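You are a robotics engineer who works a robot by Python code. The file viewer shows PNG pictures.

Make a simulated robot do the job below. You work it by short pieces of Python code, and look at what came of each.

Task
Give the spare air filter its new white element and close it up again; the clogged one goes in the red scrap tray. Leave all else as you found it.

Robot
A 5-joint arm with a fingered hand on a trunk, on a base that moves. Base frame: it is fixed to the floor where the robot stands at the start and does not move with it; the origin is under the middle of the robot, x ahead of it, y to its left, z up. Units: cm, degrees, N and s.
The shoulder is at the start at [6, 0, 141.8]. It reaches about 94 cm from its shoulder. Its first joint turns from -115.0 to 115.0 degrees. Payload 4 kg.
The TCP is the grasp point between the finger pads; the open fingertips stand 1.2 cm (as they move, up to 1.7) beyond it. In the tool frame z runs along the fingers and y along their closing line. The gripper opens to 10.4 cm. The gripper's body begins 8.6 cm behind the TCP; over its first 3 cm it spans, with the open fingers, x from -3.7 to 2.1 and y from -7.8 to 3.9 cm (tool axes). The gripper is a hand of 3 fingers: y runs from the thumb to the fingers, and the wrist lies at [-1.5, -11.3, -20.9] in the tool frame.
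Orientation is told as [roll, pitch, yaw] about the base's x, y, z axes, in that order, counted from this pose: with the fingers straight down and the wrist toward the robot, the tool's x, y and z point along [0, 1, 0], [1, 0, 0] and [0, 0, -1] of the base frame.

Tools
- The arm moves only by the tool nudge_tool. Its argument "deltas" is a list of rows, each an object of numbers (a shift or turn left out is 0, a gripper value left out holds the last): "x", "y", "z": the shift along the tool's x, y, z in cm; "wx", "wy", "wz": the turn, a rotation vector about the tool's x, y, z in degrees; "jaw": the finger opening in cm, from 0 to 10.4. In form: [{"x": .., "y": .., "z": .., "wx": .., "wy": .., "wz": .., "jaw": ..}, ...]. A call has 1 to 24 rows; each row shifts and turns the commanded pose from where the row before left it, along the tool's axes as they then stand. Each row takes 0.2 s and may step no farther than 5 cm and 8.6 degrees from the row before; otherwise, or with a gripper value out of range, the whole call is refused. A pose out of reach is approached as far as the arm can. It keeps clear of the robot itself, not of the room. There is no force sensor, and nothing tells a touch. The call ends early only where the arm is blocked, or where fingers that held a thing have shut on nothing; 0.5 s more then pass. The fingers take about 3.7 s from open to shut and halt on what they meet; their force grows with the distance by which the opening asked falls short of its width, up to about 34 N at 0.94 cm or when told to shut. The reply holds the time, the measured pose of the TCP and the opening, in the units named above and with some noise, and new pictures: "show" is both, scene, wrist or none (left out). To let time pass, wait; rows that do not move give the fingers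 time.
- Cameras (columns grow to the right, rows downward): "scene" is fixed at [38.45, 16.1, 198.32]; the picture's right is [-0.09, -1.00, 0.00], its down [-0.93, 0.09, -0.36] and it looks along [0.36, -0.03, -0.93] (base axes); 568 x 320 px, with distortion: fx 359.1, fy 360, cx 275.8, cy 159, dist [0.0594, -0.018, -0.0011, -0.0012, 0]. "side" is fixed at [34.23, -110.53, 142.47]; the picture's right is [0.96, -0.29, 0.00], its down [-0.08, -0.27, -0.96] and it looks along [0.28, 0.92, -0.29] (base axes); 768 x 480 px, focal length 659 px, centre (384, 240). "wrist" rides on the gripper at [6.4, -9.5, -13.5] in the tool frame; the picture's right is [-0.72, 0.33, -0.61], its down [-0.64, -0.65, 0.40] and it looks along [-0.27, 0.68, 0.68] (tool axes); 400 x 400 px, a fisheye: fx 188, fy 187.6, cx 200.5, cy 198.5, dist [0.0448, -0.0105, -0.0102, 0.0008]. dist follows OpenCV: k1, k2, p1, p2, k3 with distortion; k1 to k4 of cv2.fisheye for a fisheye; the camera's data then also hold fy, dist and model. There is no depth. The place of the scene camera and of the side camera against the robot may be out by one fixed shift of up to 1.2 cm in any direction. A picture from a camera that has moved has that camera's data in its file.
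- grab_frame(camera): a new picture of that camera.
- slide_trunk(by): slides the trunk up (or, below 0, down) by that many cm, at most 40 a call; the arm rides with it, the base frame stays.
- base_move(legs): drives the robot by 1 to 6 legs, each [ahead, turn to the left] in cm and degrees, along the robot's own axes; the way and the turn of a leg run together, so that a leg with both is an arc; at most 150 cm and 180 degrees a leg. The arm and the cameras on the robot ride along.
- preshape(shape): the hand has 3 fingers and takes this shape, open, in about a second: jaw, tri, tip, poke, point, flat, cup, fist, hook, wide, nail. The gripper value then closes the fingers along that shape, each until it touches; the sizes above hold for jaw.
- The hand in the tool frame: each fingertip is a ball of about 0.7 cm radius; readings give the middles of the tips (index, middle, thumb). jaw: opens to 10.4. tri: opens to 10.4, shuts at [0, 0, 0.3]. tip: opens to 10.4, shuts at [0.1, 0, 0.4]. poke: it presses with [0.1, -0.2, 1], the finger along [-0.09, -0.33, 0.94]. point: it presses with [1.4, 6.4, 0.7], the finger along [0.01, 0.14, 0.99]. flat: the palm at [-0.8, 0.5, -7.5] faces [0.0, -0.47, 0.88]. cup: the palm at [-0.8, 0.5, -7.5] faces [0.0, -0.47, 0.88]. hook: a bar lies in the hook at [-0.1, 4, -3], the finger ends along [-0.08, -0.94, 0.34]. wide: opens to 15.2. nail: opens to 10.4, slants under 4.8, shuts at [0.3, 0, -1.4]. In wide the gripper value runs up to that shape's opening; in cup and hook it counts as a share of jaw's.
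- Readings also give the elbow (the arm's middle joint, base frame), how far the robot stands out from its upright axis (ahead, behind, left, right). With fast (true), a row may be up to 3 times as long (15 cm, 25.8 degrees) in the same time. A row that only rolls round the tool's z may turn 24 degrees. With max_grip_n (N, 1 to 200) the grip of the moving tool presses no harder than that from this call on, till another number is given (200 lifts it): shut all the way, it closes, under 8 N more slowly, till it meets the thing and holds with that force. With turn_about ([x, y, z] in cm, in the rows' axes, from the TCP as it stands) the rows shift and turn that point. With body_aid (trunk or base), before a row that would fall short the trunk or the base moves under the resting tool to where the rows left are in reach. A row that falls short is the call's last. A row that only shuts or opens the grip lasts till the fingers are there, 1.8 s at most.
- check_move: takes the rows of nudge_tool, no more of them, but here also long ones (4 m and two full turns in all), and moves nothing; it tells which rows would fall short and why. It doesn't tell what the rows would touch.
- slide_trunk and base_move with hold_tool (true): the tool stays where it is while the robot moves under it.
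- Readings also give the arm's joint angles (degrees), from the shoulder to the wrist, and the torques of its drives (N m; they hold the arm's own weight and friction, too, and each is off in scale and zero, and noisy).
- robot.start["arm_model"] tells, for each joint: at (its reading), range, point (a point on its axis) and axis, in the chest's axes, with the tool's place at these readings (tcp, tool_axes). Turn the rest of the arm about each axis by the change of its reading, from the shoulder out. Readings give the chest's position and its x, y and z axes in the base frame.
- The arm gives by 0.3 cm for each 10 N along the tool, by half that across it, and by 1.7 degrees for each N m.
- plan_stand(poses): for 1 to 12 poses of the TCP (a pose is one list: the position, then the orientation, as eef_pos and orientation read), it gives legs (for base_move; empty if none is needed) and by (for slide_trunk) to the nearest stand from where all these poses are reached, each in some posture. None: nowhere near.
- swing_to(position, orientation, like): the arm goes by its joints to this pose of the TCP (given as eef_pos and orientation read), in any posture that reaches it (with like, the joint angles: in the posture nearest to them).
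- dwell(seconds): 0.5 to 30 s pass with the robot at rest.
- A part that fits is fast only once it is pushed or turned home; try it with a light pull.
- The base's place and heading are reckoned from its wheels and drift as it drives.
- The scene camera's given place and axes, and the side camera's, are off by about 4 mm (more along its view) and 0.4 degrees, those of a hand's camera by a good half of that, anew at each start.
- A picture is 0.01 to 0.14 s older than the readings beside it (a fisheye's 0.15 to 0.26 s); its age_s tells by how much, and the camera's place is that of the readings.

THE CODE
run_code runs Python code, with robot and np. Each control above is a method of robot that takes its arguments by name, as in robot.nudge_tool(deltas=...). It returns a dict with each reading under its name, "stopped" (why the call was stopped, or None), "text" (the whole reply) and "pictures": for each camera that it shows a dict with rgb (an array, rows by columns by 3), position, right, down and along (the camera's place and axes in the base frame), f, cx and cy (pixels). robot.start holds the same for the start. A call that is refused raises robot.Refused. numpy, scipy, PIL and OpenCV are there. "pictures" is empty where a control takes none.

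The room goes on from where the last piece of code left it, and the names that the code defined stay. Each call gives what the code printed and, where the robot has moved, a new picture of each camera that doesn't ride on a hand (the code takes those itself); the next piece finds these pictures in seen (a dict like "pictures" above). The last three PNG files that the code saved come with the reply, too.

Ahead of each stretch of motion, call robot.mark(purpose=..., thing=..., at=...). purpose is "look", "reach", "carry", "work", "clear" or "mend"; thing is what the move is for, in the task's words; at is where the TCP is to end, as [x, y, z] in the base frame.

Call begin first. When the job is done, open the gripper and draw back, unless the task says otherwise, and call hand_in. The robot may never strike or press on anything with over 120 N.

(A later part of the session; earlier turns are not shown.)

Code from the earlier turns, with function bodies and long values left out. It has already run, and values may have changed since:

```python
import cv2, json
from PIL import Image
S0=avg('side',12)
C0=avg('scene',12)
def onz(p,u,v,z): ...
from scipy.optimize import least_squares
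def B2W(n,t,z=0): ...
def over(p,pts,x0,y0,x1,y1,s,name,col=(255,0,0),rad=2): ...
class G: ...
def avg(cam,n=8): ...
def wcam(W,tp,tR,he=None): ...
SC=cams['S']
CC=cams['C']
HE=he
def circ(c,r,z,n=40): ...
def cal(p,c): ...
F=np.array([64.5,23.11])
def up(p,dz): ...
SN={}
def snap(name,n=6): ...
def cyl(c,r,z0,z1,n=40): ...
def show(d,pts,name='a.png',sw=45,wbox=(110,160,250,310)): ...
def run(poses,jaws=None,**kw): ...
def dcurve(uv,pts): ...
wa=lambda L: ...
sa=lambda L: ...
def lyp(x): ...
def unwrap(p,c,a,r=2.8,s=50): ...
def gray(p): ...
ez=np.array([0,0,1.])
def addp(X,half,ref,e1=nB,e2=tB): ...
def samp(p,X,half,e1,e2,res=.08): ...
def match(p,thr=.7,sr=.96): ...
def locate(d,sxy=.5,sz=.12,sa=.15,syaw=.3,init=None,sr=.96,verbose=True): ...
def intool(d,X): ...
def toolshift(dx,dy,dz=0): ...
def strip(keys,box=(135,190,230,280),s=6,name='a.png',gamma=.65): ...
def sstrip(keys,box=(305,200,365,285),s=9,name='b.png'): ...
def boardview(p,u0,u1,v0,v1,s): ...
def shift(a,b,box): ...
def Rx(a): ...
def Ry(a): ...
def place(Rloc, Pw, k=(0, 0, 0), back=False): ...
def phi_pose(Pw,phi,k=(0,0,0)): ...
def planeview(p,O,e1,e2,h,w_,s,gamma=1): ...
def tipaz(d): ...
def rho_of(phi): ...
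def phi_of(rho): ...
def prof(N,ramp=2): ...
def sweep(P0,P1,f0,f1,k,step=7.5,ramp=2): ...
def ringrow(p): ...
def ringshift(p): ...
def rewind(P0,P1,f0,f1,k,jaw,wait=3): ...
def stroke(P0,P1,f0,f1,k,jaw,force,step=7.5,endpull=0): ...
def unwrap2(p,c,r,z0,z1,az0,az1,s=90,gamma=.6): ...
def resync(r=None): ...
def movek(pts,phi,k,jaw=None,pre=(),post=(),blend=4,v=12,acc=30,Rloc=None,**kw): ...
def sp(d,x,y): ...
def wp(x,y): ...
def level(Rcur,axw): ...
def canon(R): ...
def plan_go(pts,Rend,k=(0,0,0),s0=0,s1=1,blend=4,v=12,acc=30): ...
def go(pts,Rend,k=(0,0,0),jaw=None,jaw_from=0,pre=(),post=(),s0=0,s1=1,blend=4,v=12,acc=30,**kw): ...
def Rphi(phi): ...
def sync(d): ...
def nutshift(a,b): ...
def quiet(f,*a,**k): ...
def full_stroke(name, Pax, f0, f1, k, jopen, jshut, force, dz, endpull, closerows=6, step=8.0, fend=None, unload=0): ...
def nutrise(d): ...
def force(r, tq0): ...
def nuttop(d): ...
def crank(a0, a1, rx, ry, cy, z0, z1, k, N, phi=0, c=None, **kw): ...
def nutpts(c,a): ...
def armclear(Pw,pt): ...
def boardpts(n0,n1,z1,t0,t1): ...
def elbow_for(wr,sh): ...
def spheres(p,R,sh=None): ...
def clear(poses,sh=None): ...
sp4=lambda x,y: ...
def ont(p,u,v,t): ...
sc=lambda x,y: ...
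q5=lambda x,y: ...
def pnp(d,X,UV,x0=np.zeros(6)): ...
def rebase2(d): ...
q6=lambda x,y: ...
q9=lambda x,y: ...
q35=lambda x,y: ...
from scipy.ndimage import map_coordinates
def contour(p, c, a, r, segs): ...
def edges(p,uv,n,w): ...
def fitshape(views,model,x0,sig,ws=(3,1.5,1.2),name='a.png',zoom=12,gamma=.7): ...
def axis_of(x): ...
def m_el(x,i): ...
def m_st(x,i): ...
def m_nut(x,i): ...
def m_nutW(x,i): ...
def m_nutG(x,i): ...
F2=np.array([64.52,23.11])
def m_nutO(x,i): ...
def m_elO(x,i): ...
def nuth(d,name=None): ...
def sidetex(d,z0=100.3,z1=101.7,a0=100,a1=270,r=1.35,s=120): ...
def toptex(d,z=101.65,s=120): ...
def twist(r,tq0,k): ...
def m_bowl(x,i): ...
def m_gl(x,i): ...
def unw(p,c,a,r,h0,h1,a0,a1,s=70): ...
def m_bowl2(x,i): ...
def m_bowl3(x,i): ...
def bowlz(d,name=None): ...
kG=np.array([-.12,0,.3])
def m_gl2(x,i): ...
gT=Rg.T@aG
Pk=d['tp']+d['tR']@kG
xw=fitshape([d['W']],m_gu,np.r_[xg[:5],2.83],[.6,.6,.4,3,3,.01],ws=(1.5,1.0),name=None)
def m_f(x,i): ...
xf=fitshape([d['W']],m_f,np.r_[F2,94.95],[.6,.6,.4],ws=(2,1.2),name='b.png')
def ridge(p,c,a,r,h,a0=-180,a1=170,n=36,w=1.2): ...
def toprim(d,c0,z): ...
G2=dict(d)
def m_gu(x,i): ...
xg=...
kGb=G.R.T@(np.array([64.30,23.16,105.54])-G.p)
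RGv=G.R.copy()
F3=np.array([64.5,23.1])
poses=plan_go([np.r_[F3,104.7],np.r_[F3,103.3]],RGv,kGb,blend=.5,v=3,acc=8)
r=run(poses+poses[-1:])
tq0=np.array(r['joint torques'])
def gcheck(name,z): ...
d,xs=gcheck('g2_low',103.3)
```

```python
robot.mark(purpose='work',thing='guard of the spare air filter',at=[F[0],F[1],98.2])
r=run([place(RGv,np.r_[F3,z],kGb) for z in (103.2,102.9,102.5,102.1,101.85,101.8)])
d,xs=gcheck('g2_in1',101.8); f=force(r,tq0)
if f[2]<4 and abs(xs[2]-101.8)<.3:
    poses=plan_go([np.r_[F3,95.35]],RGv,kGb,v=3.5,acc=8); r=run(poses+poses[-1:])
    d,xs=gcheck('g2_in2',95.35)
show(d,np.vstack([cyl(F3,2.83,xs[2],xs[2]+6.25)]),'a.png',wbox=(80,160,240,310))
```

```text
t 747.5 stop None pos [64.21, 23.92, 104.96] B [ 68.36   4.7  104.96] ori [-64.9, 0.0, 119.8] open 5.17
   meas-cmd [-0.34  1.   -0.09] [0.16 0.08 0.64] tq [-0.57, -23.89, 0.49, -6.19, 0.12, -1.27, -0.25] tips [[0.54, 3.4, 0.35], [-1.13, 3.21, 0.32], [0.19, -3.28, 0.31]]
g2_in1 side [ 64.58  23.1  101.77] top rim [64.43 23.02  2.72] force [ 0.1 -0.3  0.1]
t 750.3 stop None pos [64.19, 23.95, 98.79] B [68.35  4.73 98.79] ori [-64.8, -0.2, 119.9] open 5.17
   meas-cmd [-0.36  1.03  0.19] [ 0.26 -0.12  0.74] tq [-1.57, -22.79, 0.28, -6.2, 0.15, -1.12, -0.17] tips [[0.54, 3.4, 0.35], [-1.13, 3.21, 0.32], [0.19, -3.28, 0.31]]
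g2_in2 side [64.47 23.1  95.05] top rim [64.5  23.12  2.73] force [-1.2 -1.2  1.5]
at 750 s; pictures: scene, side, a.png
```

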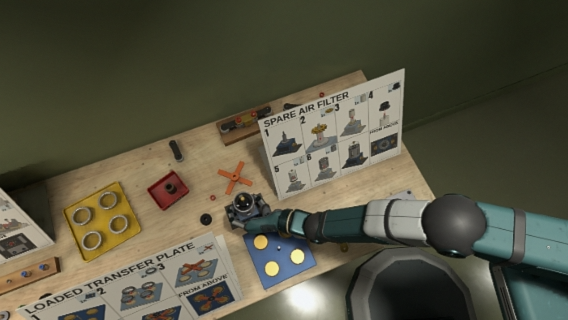

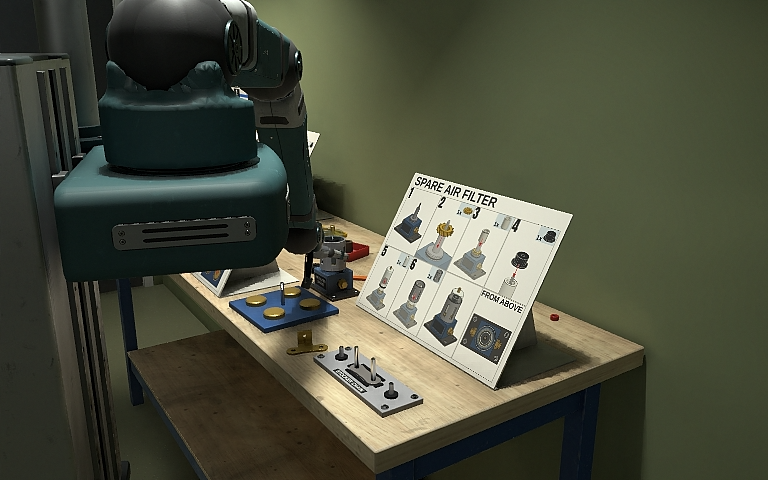

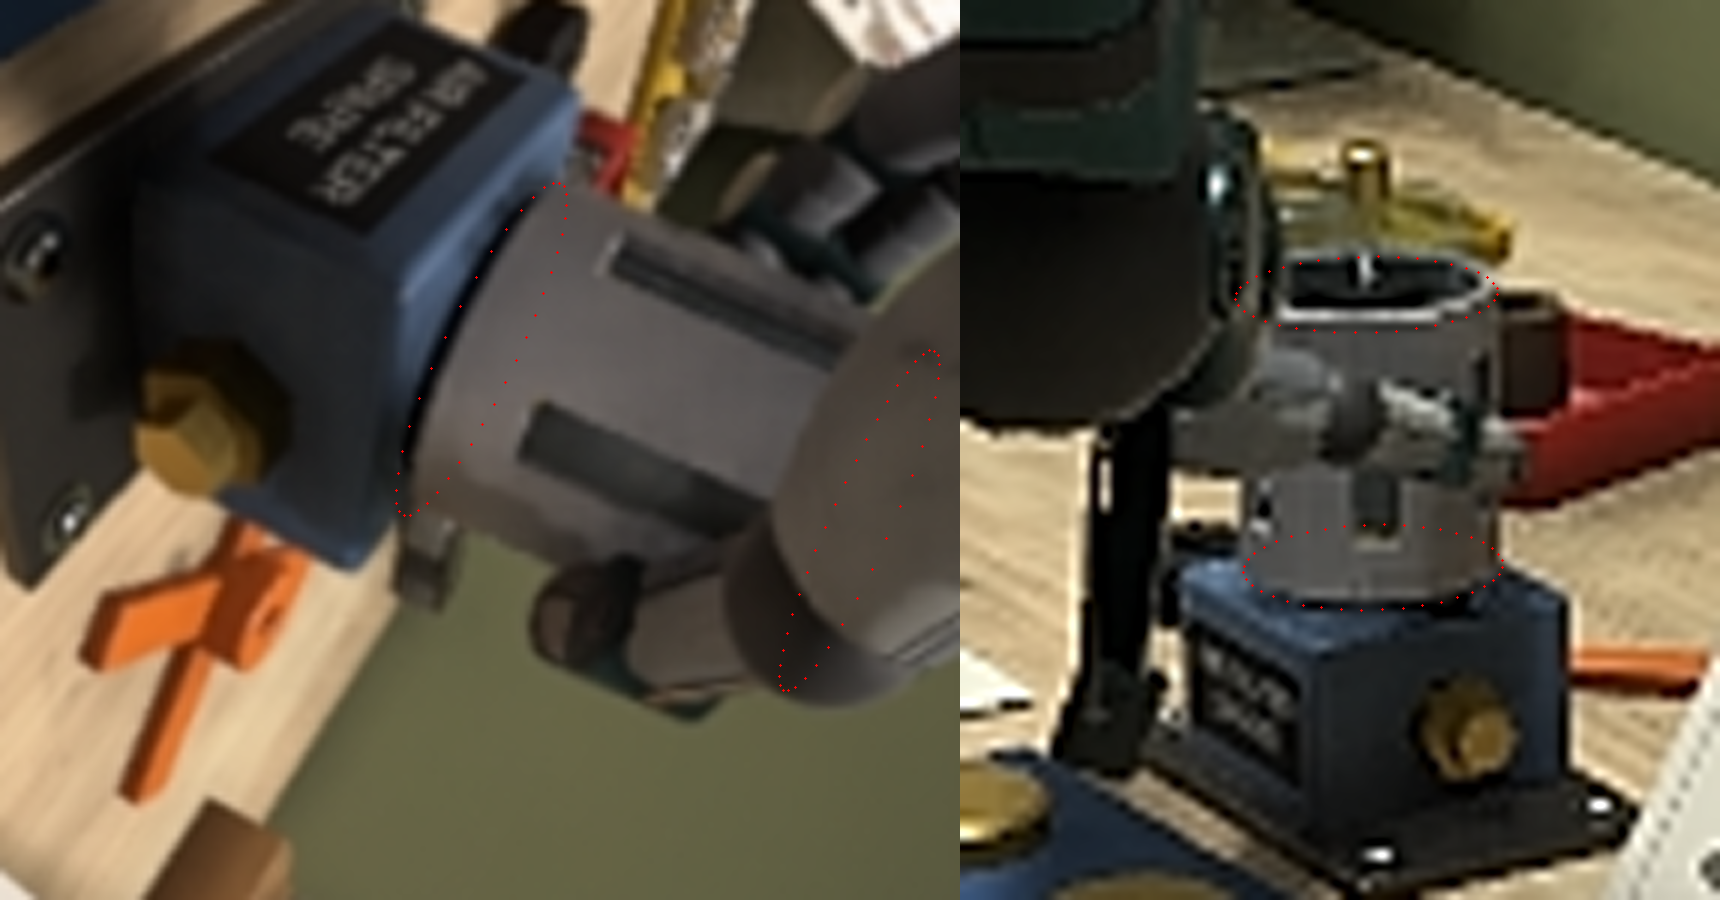

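```python
r=run([place(RGv,np.r_[F3,z],kGb) for z in (95.25,95.05,94.85,94.7,94.6,94.6)],[4.4]*6,max_grip_n=11); print(force(r,tq0))
d=snap('g2_home',8)
sstrip(['g_open','g2_in2','g2_home'],box=(312,215,352,280),s=13)
```

```text
t 751.7 stop None pos [64.3, 23.92, 98.3] B [68.45  4.67 98.3 ] ori [-65.0, -0.4, 119.8] open 5.04
   meas-cmd [-0.25  1.    0.45] [ 0.06 -0.32  0.64] tq [0.44, -19.76, 0.36, -4.25, 0.13, -0.29, -0.2] tips [[0.54, 3.29, 0.43], [-1.13, 3.21, 0.32], [0.07, -3.28, 0.33]]
[1.5 0.7 4.4]
at 752 s; pictures: scene, side, b.png
```

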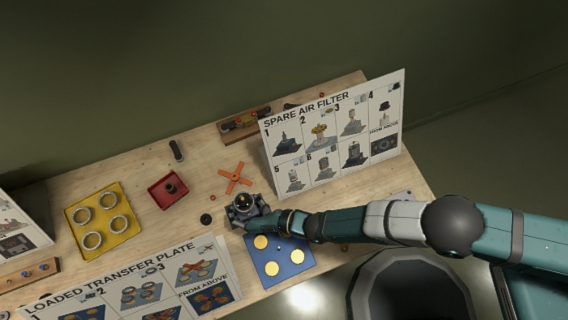

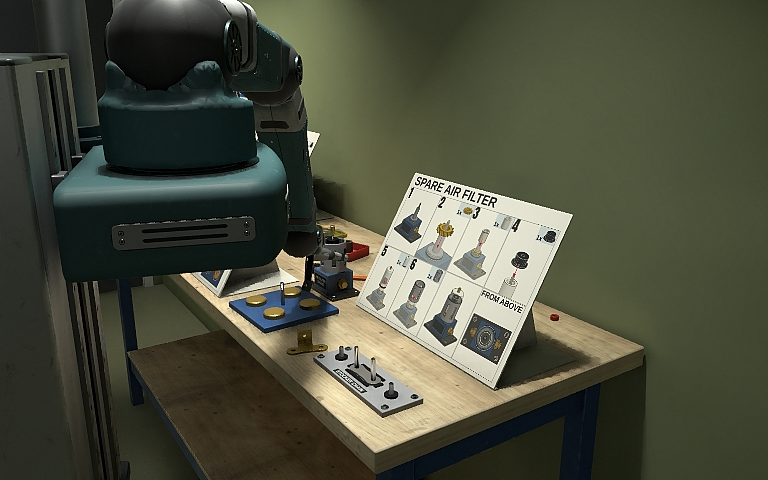

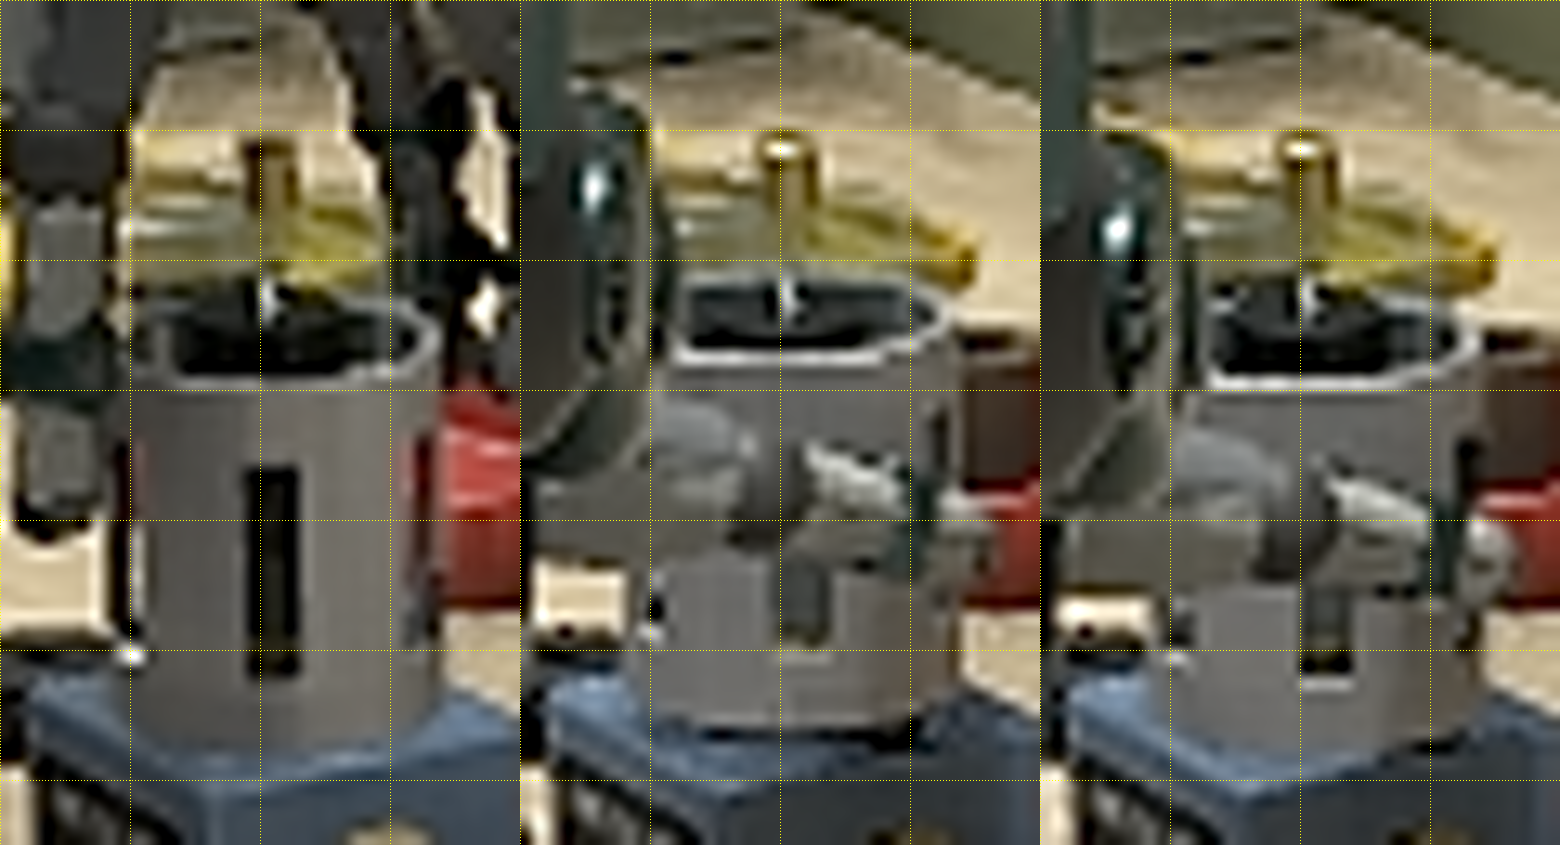

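```python
Pk=G.p+G.R@kG; Pend=B2W(54,-15,114)
pts=[up(Pk-8*G.R[:,2],1.0),Pend]
robot.mark(purpose='clear',thing='guard of the spare air filter',at=Pend.tolist())
poses=plan_go(pts,RGv,kG,blend=[(3,6)],v=14,acc=25); print(len(poses),clear(poses)); assert clear(poses)[0][1][0]>2.5
r=go(pts,RGv,kG,blend=[(3,6)],v=14,acc=25,pre=[8]*5,jaw=8,post=[8],max_grip_n=20)
d=snap('final',16)
S0c=cal(S0,SC); C0c=cal(C0,CC)
SN['start']=dict(S=S0c,C=C0c)
sstrip(['start','final'],box=(300,215,375,305),s=10,name='a.png')
def side_by(a,b,box,s):
    A=a['f32'][box[1]:box[3],box[0]:box[2]]; B_=b['f32'][box[1]:box[3],box[0]:box[2]]; D=np.clip(128+2*(B_-A),0,255)
    return np.vstack([cv2.resize(np.clip(x,0,255).astype(np.uint8),None,fx=s,fy=s,interpolation=cv2.INTER_CUBIC) for x in (B_,D)])
Image.fromarray(side_by(C0c,d['C'],(0,55,470,320),3)).save('b.png')
Image.fromarray(d['W']['rgb']).resize((1200,1200),Image.BICUBIC).save('c.png')
```

```text
14 [(('b1', 'th'), (6.4, 0)), (('b2', 'kn'), (7.2, 3)), (('b2', 'fi'), (8.2, 3)), (('b2', 'palm'), (9.8, 1))]
t 756.5 stop None pos [55.6, 1.78, 114.29] B [ 53.82 -14.08 114.29] ori [-64.7, -0.1, 120.2] open 8.25
   meas-cmd [-0.16  0.98  0.27] [ 0.36 -0.02  0.77] tq [-0.12, -15.9, 0.4, -2.27, 0.15, -1.13, -0.28] tips [[0.55, 4.7, 0.36], [-1.13, 4.73, 0.38], [0.04, -4.85, 0.24]]
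at 757 s; pictures: scene, side, a.png, b.png, c.png
```

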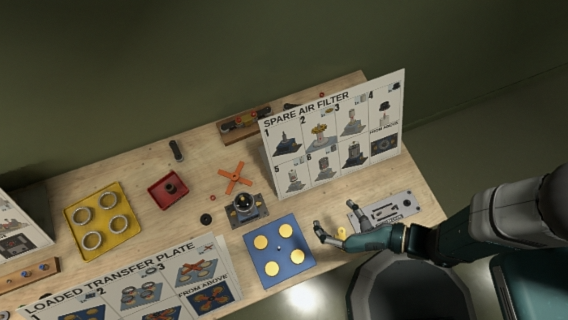

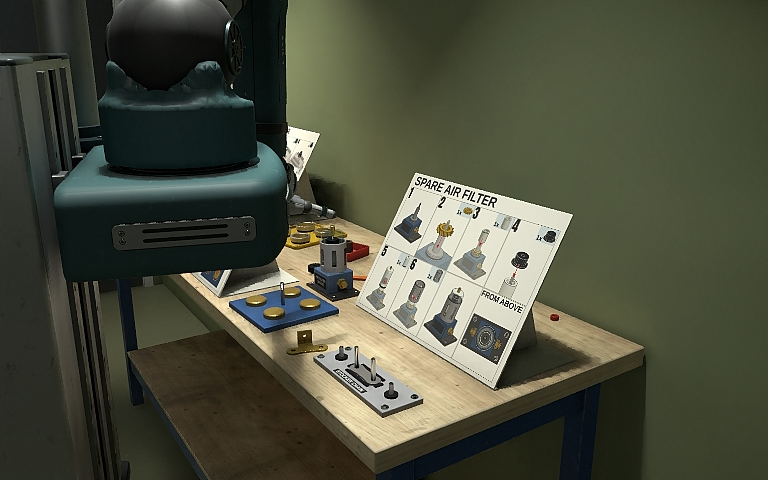

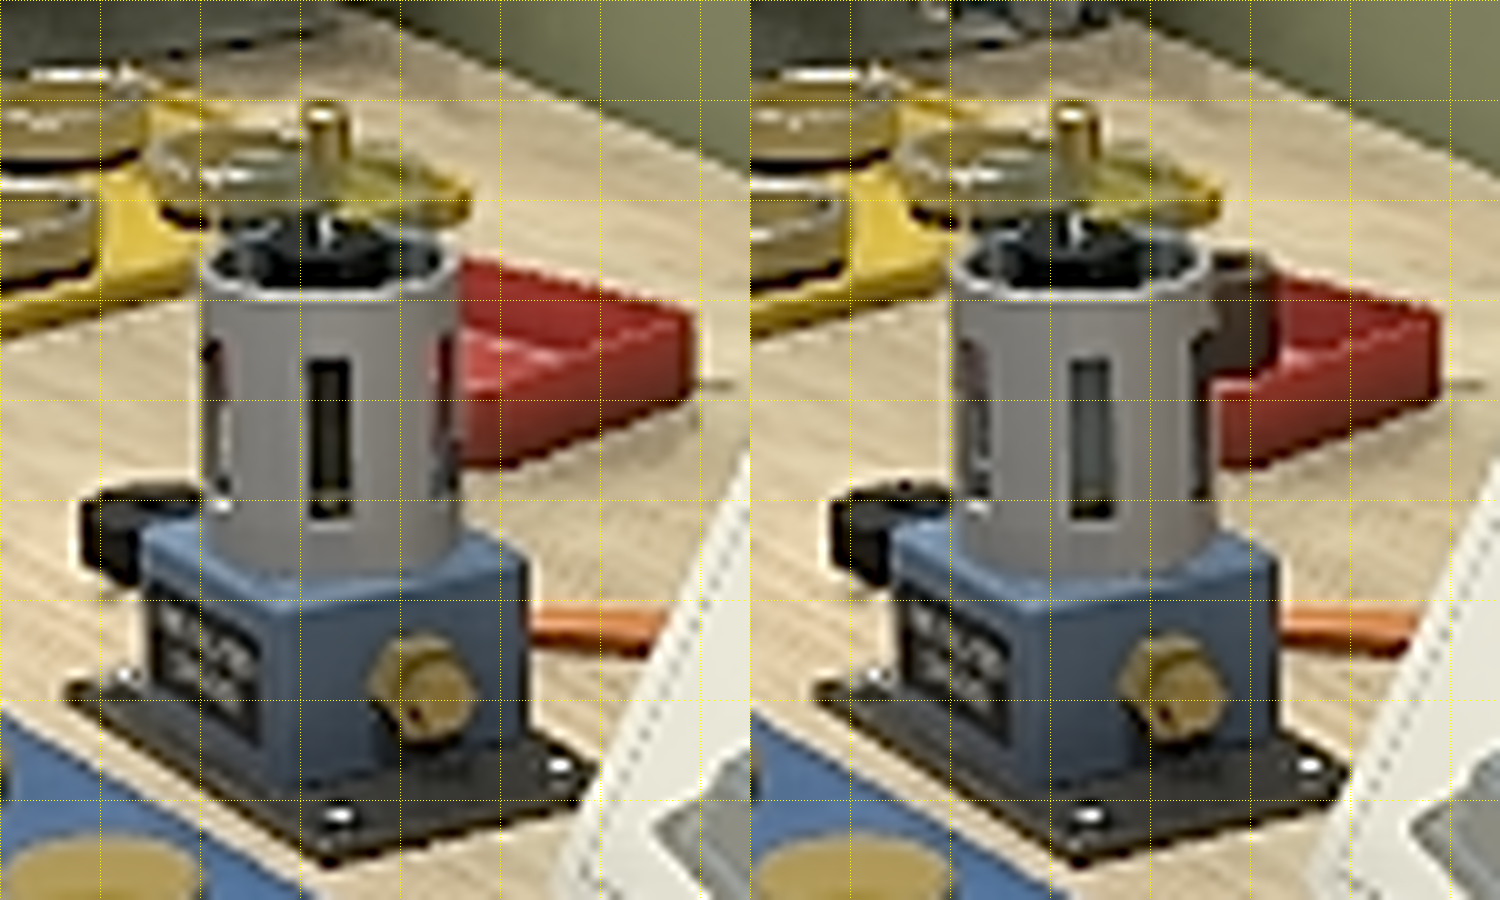

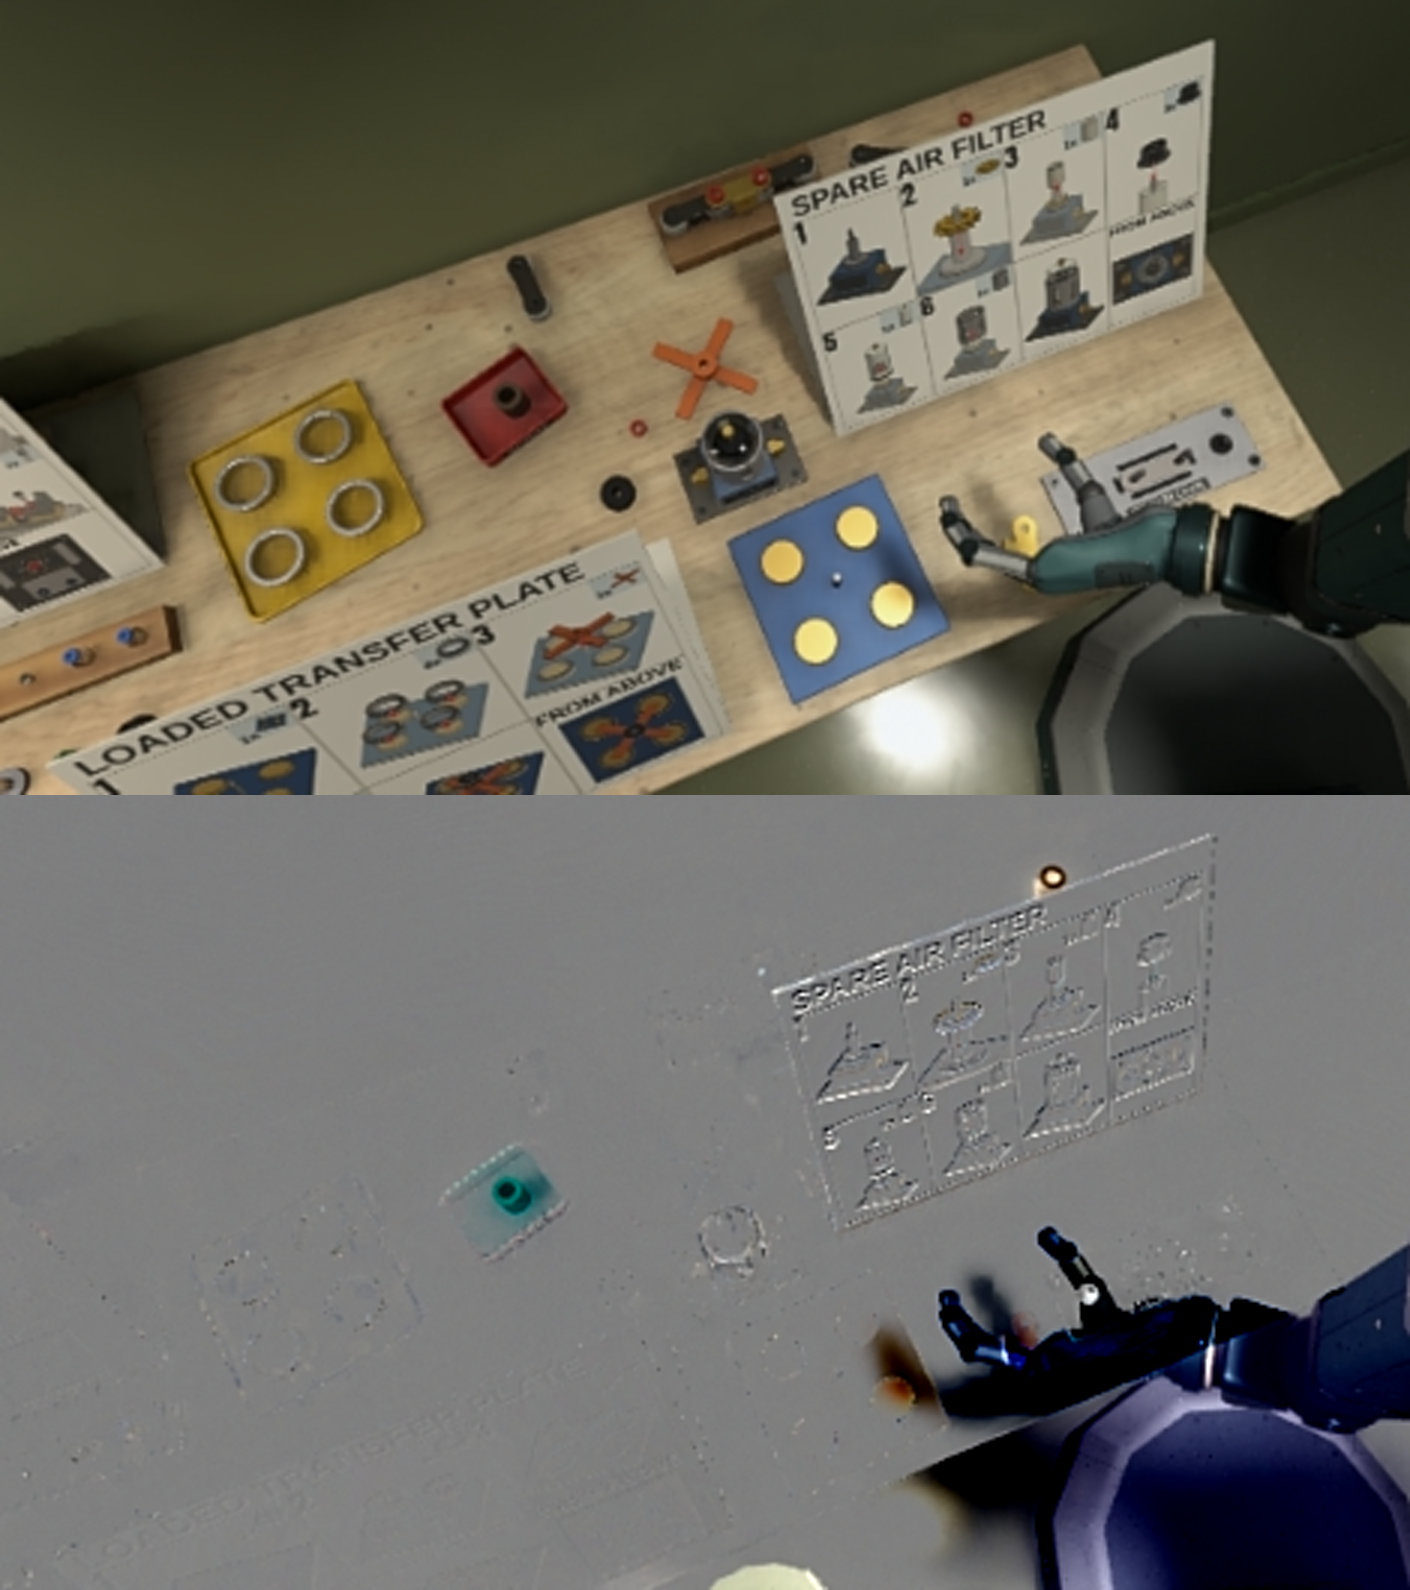

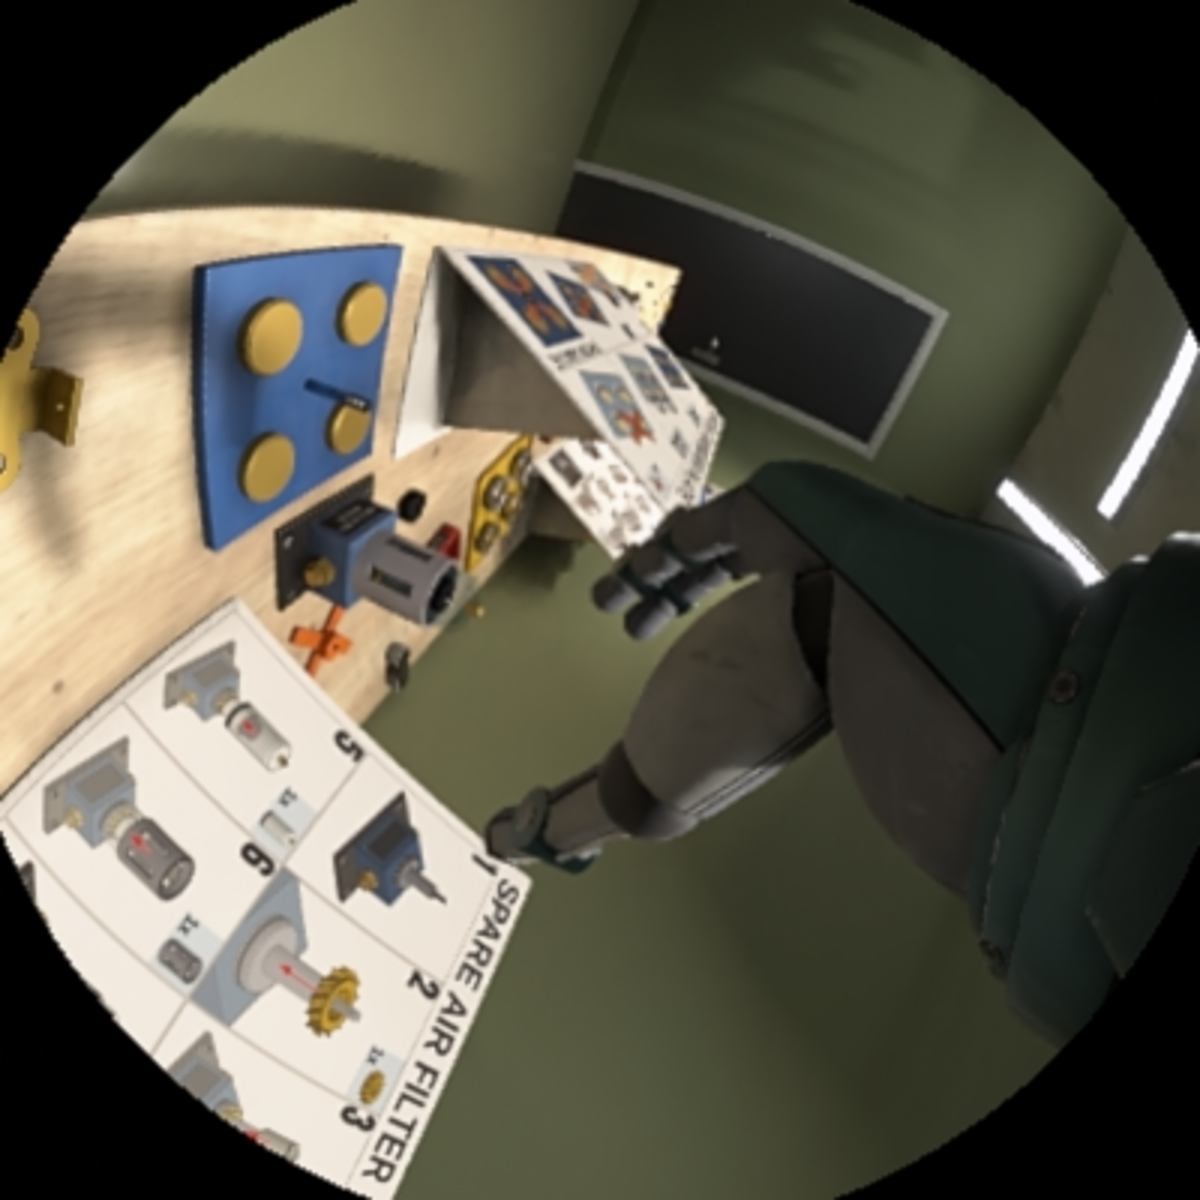

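```python
def sub(a,b,box):
    A=a['f32'][box[1]:box[3],box[0]:box[2],1].astype(np.float32); B_=b['f32'][box[1]:box[3],box[0]:box[2],1].astype(np.float32)
    try: cc,M=cv2.findTransformECC(A,B_,np.eye(2,3,dtype=np.float32),cv2.MOTION_TRANSLATION,(3,100,1e-6),None,3); return M[:,2].round(2),round(cc,3)
    except Exception: return None
for k in ['g_open','g_lift1','g_fell2','b_open','e_up','e_tray','e_rel','trav1','w_grip','w_back','b2_done','final']:
    print(k,'sign side',sub(S0c,SN[k]['S'],(430,175,500,240)),'sign scene',sub(C0c,SN[k]['C'],(262,100,330,135)),'tray side',sub(S0c,SN[k]['S'],(360,244,374,260)))
for nm,box in dict(bracket=(283,328,330,358),plate=(312,340,428,418),blue=(226,280,340,335)).items(): print(nm,sub(S0c,SN['final']['S'],box))
```

```text
g_open sign side (array([-0., -0.], dtype=float32), 1.0) sign scene (array([-0.02, -0.  ], dtype=float32), 1.0) tray side (array([ 0.02, -0.03], dtype=float32), 1.0)
g_lift1 sign side (array([-0., -0.], dtype=float32), 1.0) sign scene (array([-0.02, -0.  ], dtype=float32), 1.0) tray side (array([ 0.01, -0.02], dtype=float32), 1.0)
g_fell2 sign side (array([ 0.4 , -0.06], dtype=float32), 0.983) sign scene (array([-0.16, -0.34], dtype=float32), 0.984) tray side (array([ 2.81, -1.65], dtype=float32), 0.859)
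b_open sign side (array([ 0.4 , -0.06], dtype=float32), 0.983) sign scene (array([-0.17, -0.33], dtype=float32), 0.984) tray side (array([ 0.01, -0.02], dtype=float32), 1.0)
e_up sign side (array([ 0.41, -0.05], dtype=float32), 0.983) sign scene (array([-0.17, -0.34], dtype=float32), 0.984) tray side (array([ 0.01, -0.01], dtype=float32), 1.0)
e_tray sign side (array([ 0.4 , -0.04], dtype=float32), 0.983) sign scene (array([-0.15, -0.31], dtype=float32), 0.982) tray side (array([-0.09, -0.05], dtype=float32), 0.993)
e_rel sign side (array([ 0.4 , -0.05], dtype=float32), 0.983) sign scene (array([-0.15, -0.34], dtype=float32), 0.984) tray side (array([-0.11, -0.05], dtype=float32), 0.991)
trav1 sign side (array([ 0.39, -0.08], dtype=float32), 0.983) sign scene (array([-0.16, -0.31], dtype=float32), 0.981) tray side (array([-0.38,  0.04], dtype=float32), 0.996)
w_grip sign side (array([ 0.39, -0.08], dtype=float32), 0.983) sign scene (array([-0.18, -0.35], dtype=float32), 0.984) tray side (array([-0.38,  0.04], dtype=float32), 0.996)
w_back sign side (array([ 0.4 , -0.07], dtype=float32), 0.983) sign scene (array([-0.22, -0.32], dtype=float32), 0.981) tray side (array([-0.36,  0.03], dtype=float32), 0.996)
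b2_done sign side (array([ 0.41, -0.08], dtype=float32), 0.983) sign scene (array([-0.22, -0.34], dtype=float32), 0.983) tray side (array([-0.39,  0.  ], dtype=float32), 0.996)
final sign side (array([ 0.42, -0.06], dtype=float32), 0.983) sign scene (array([-0.18, -0.34], dtype=float32), 0.983) tray side (array([-0.38,  0.02], dtype=float32), 0.996)
bracket (array([-0.11, -0.03], dtype=float32), 0.726)
plate (array([ 0.01, -0.05], dtype=float32), 0.954)
blue (array([ 0.03, -0.04], dtype=float32), 0.981)
at 757 s; pictures: none, as the robot has not moved
```

Request:
hand_in()

```text
Handed in.
```

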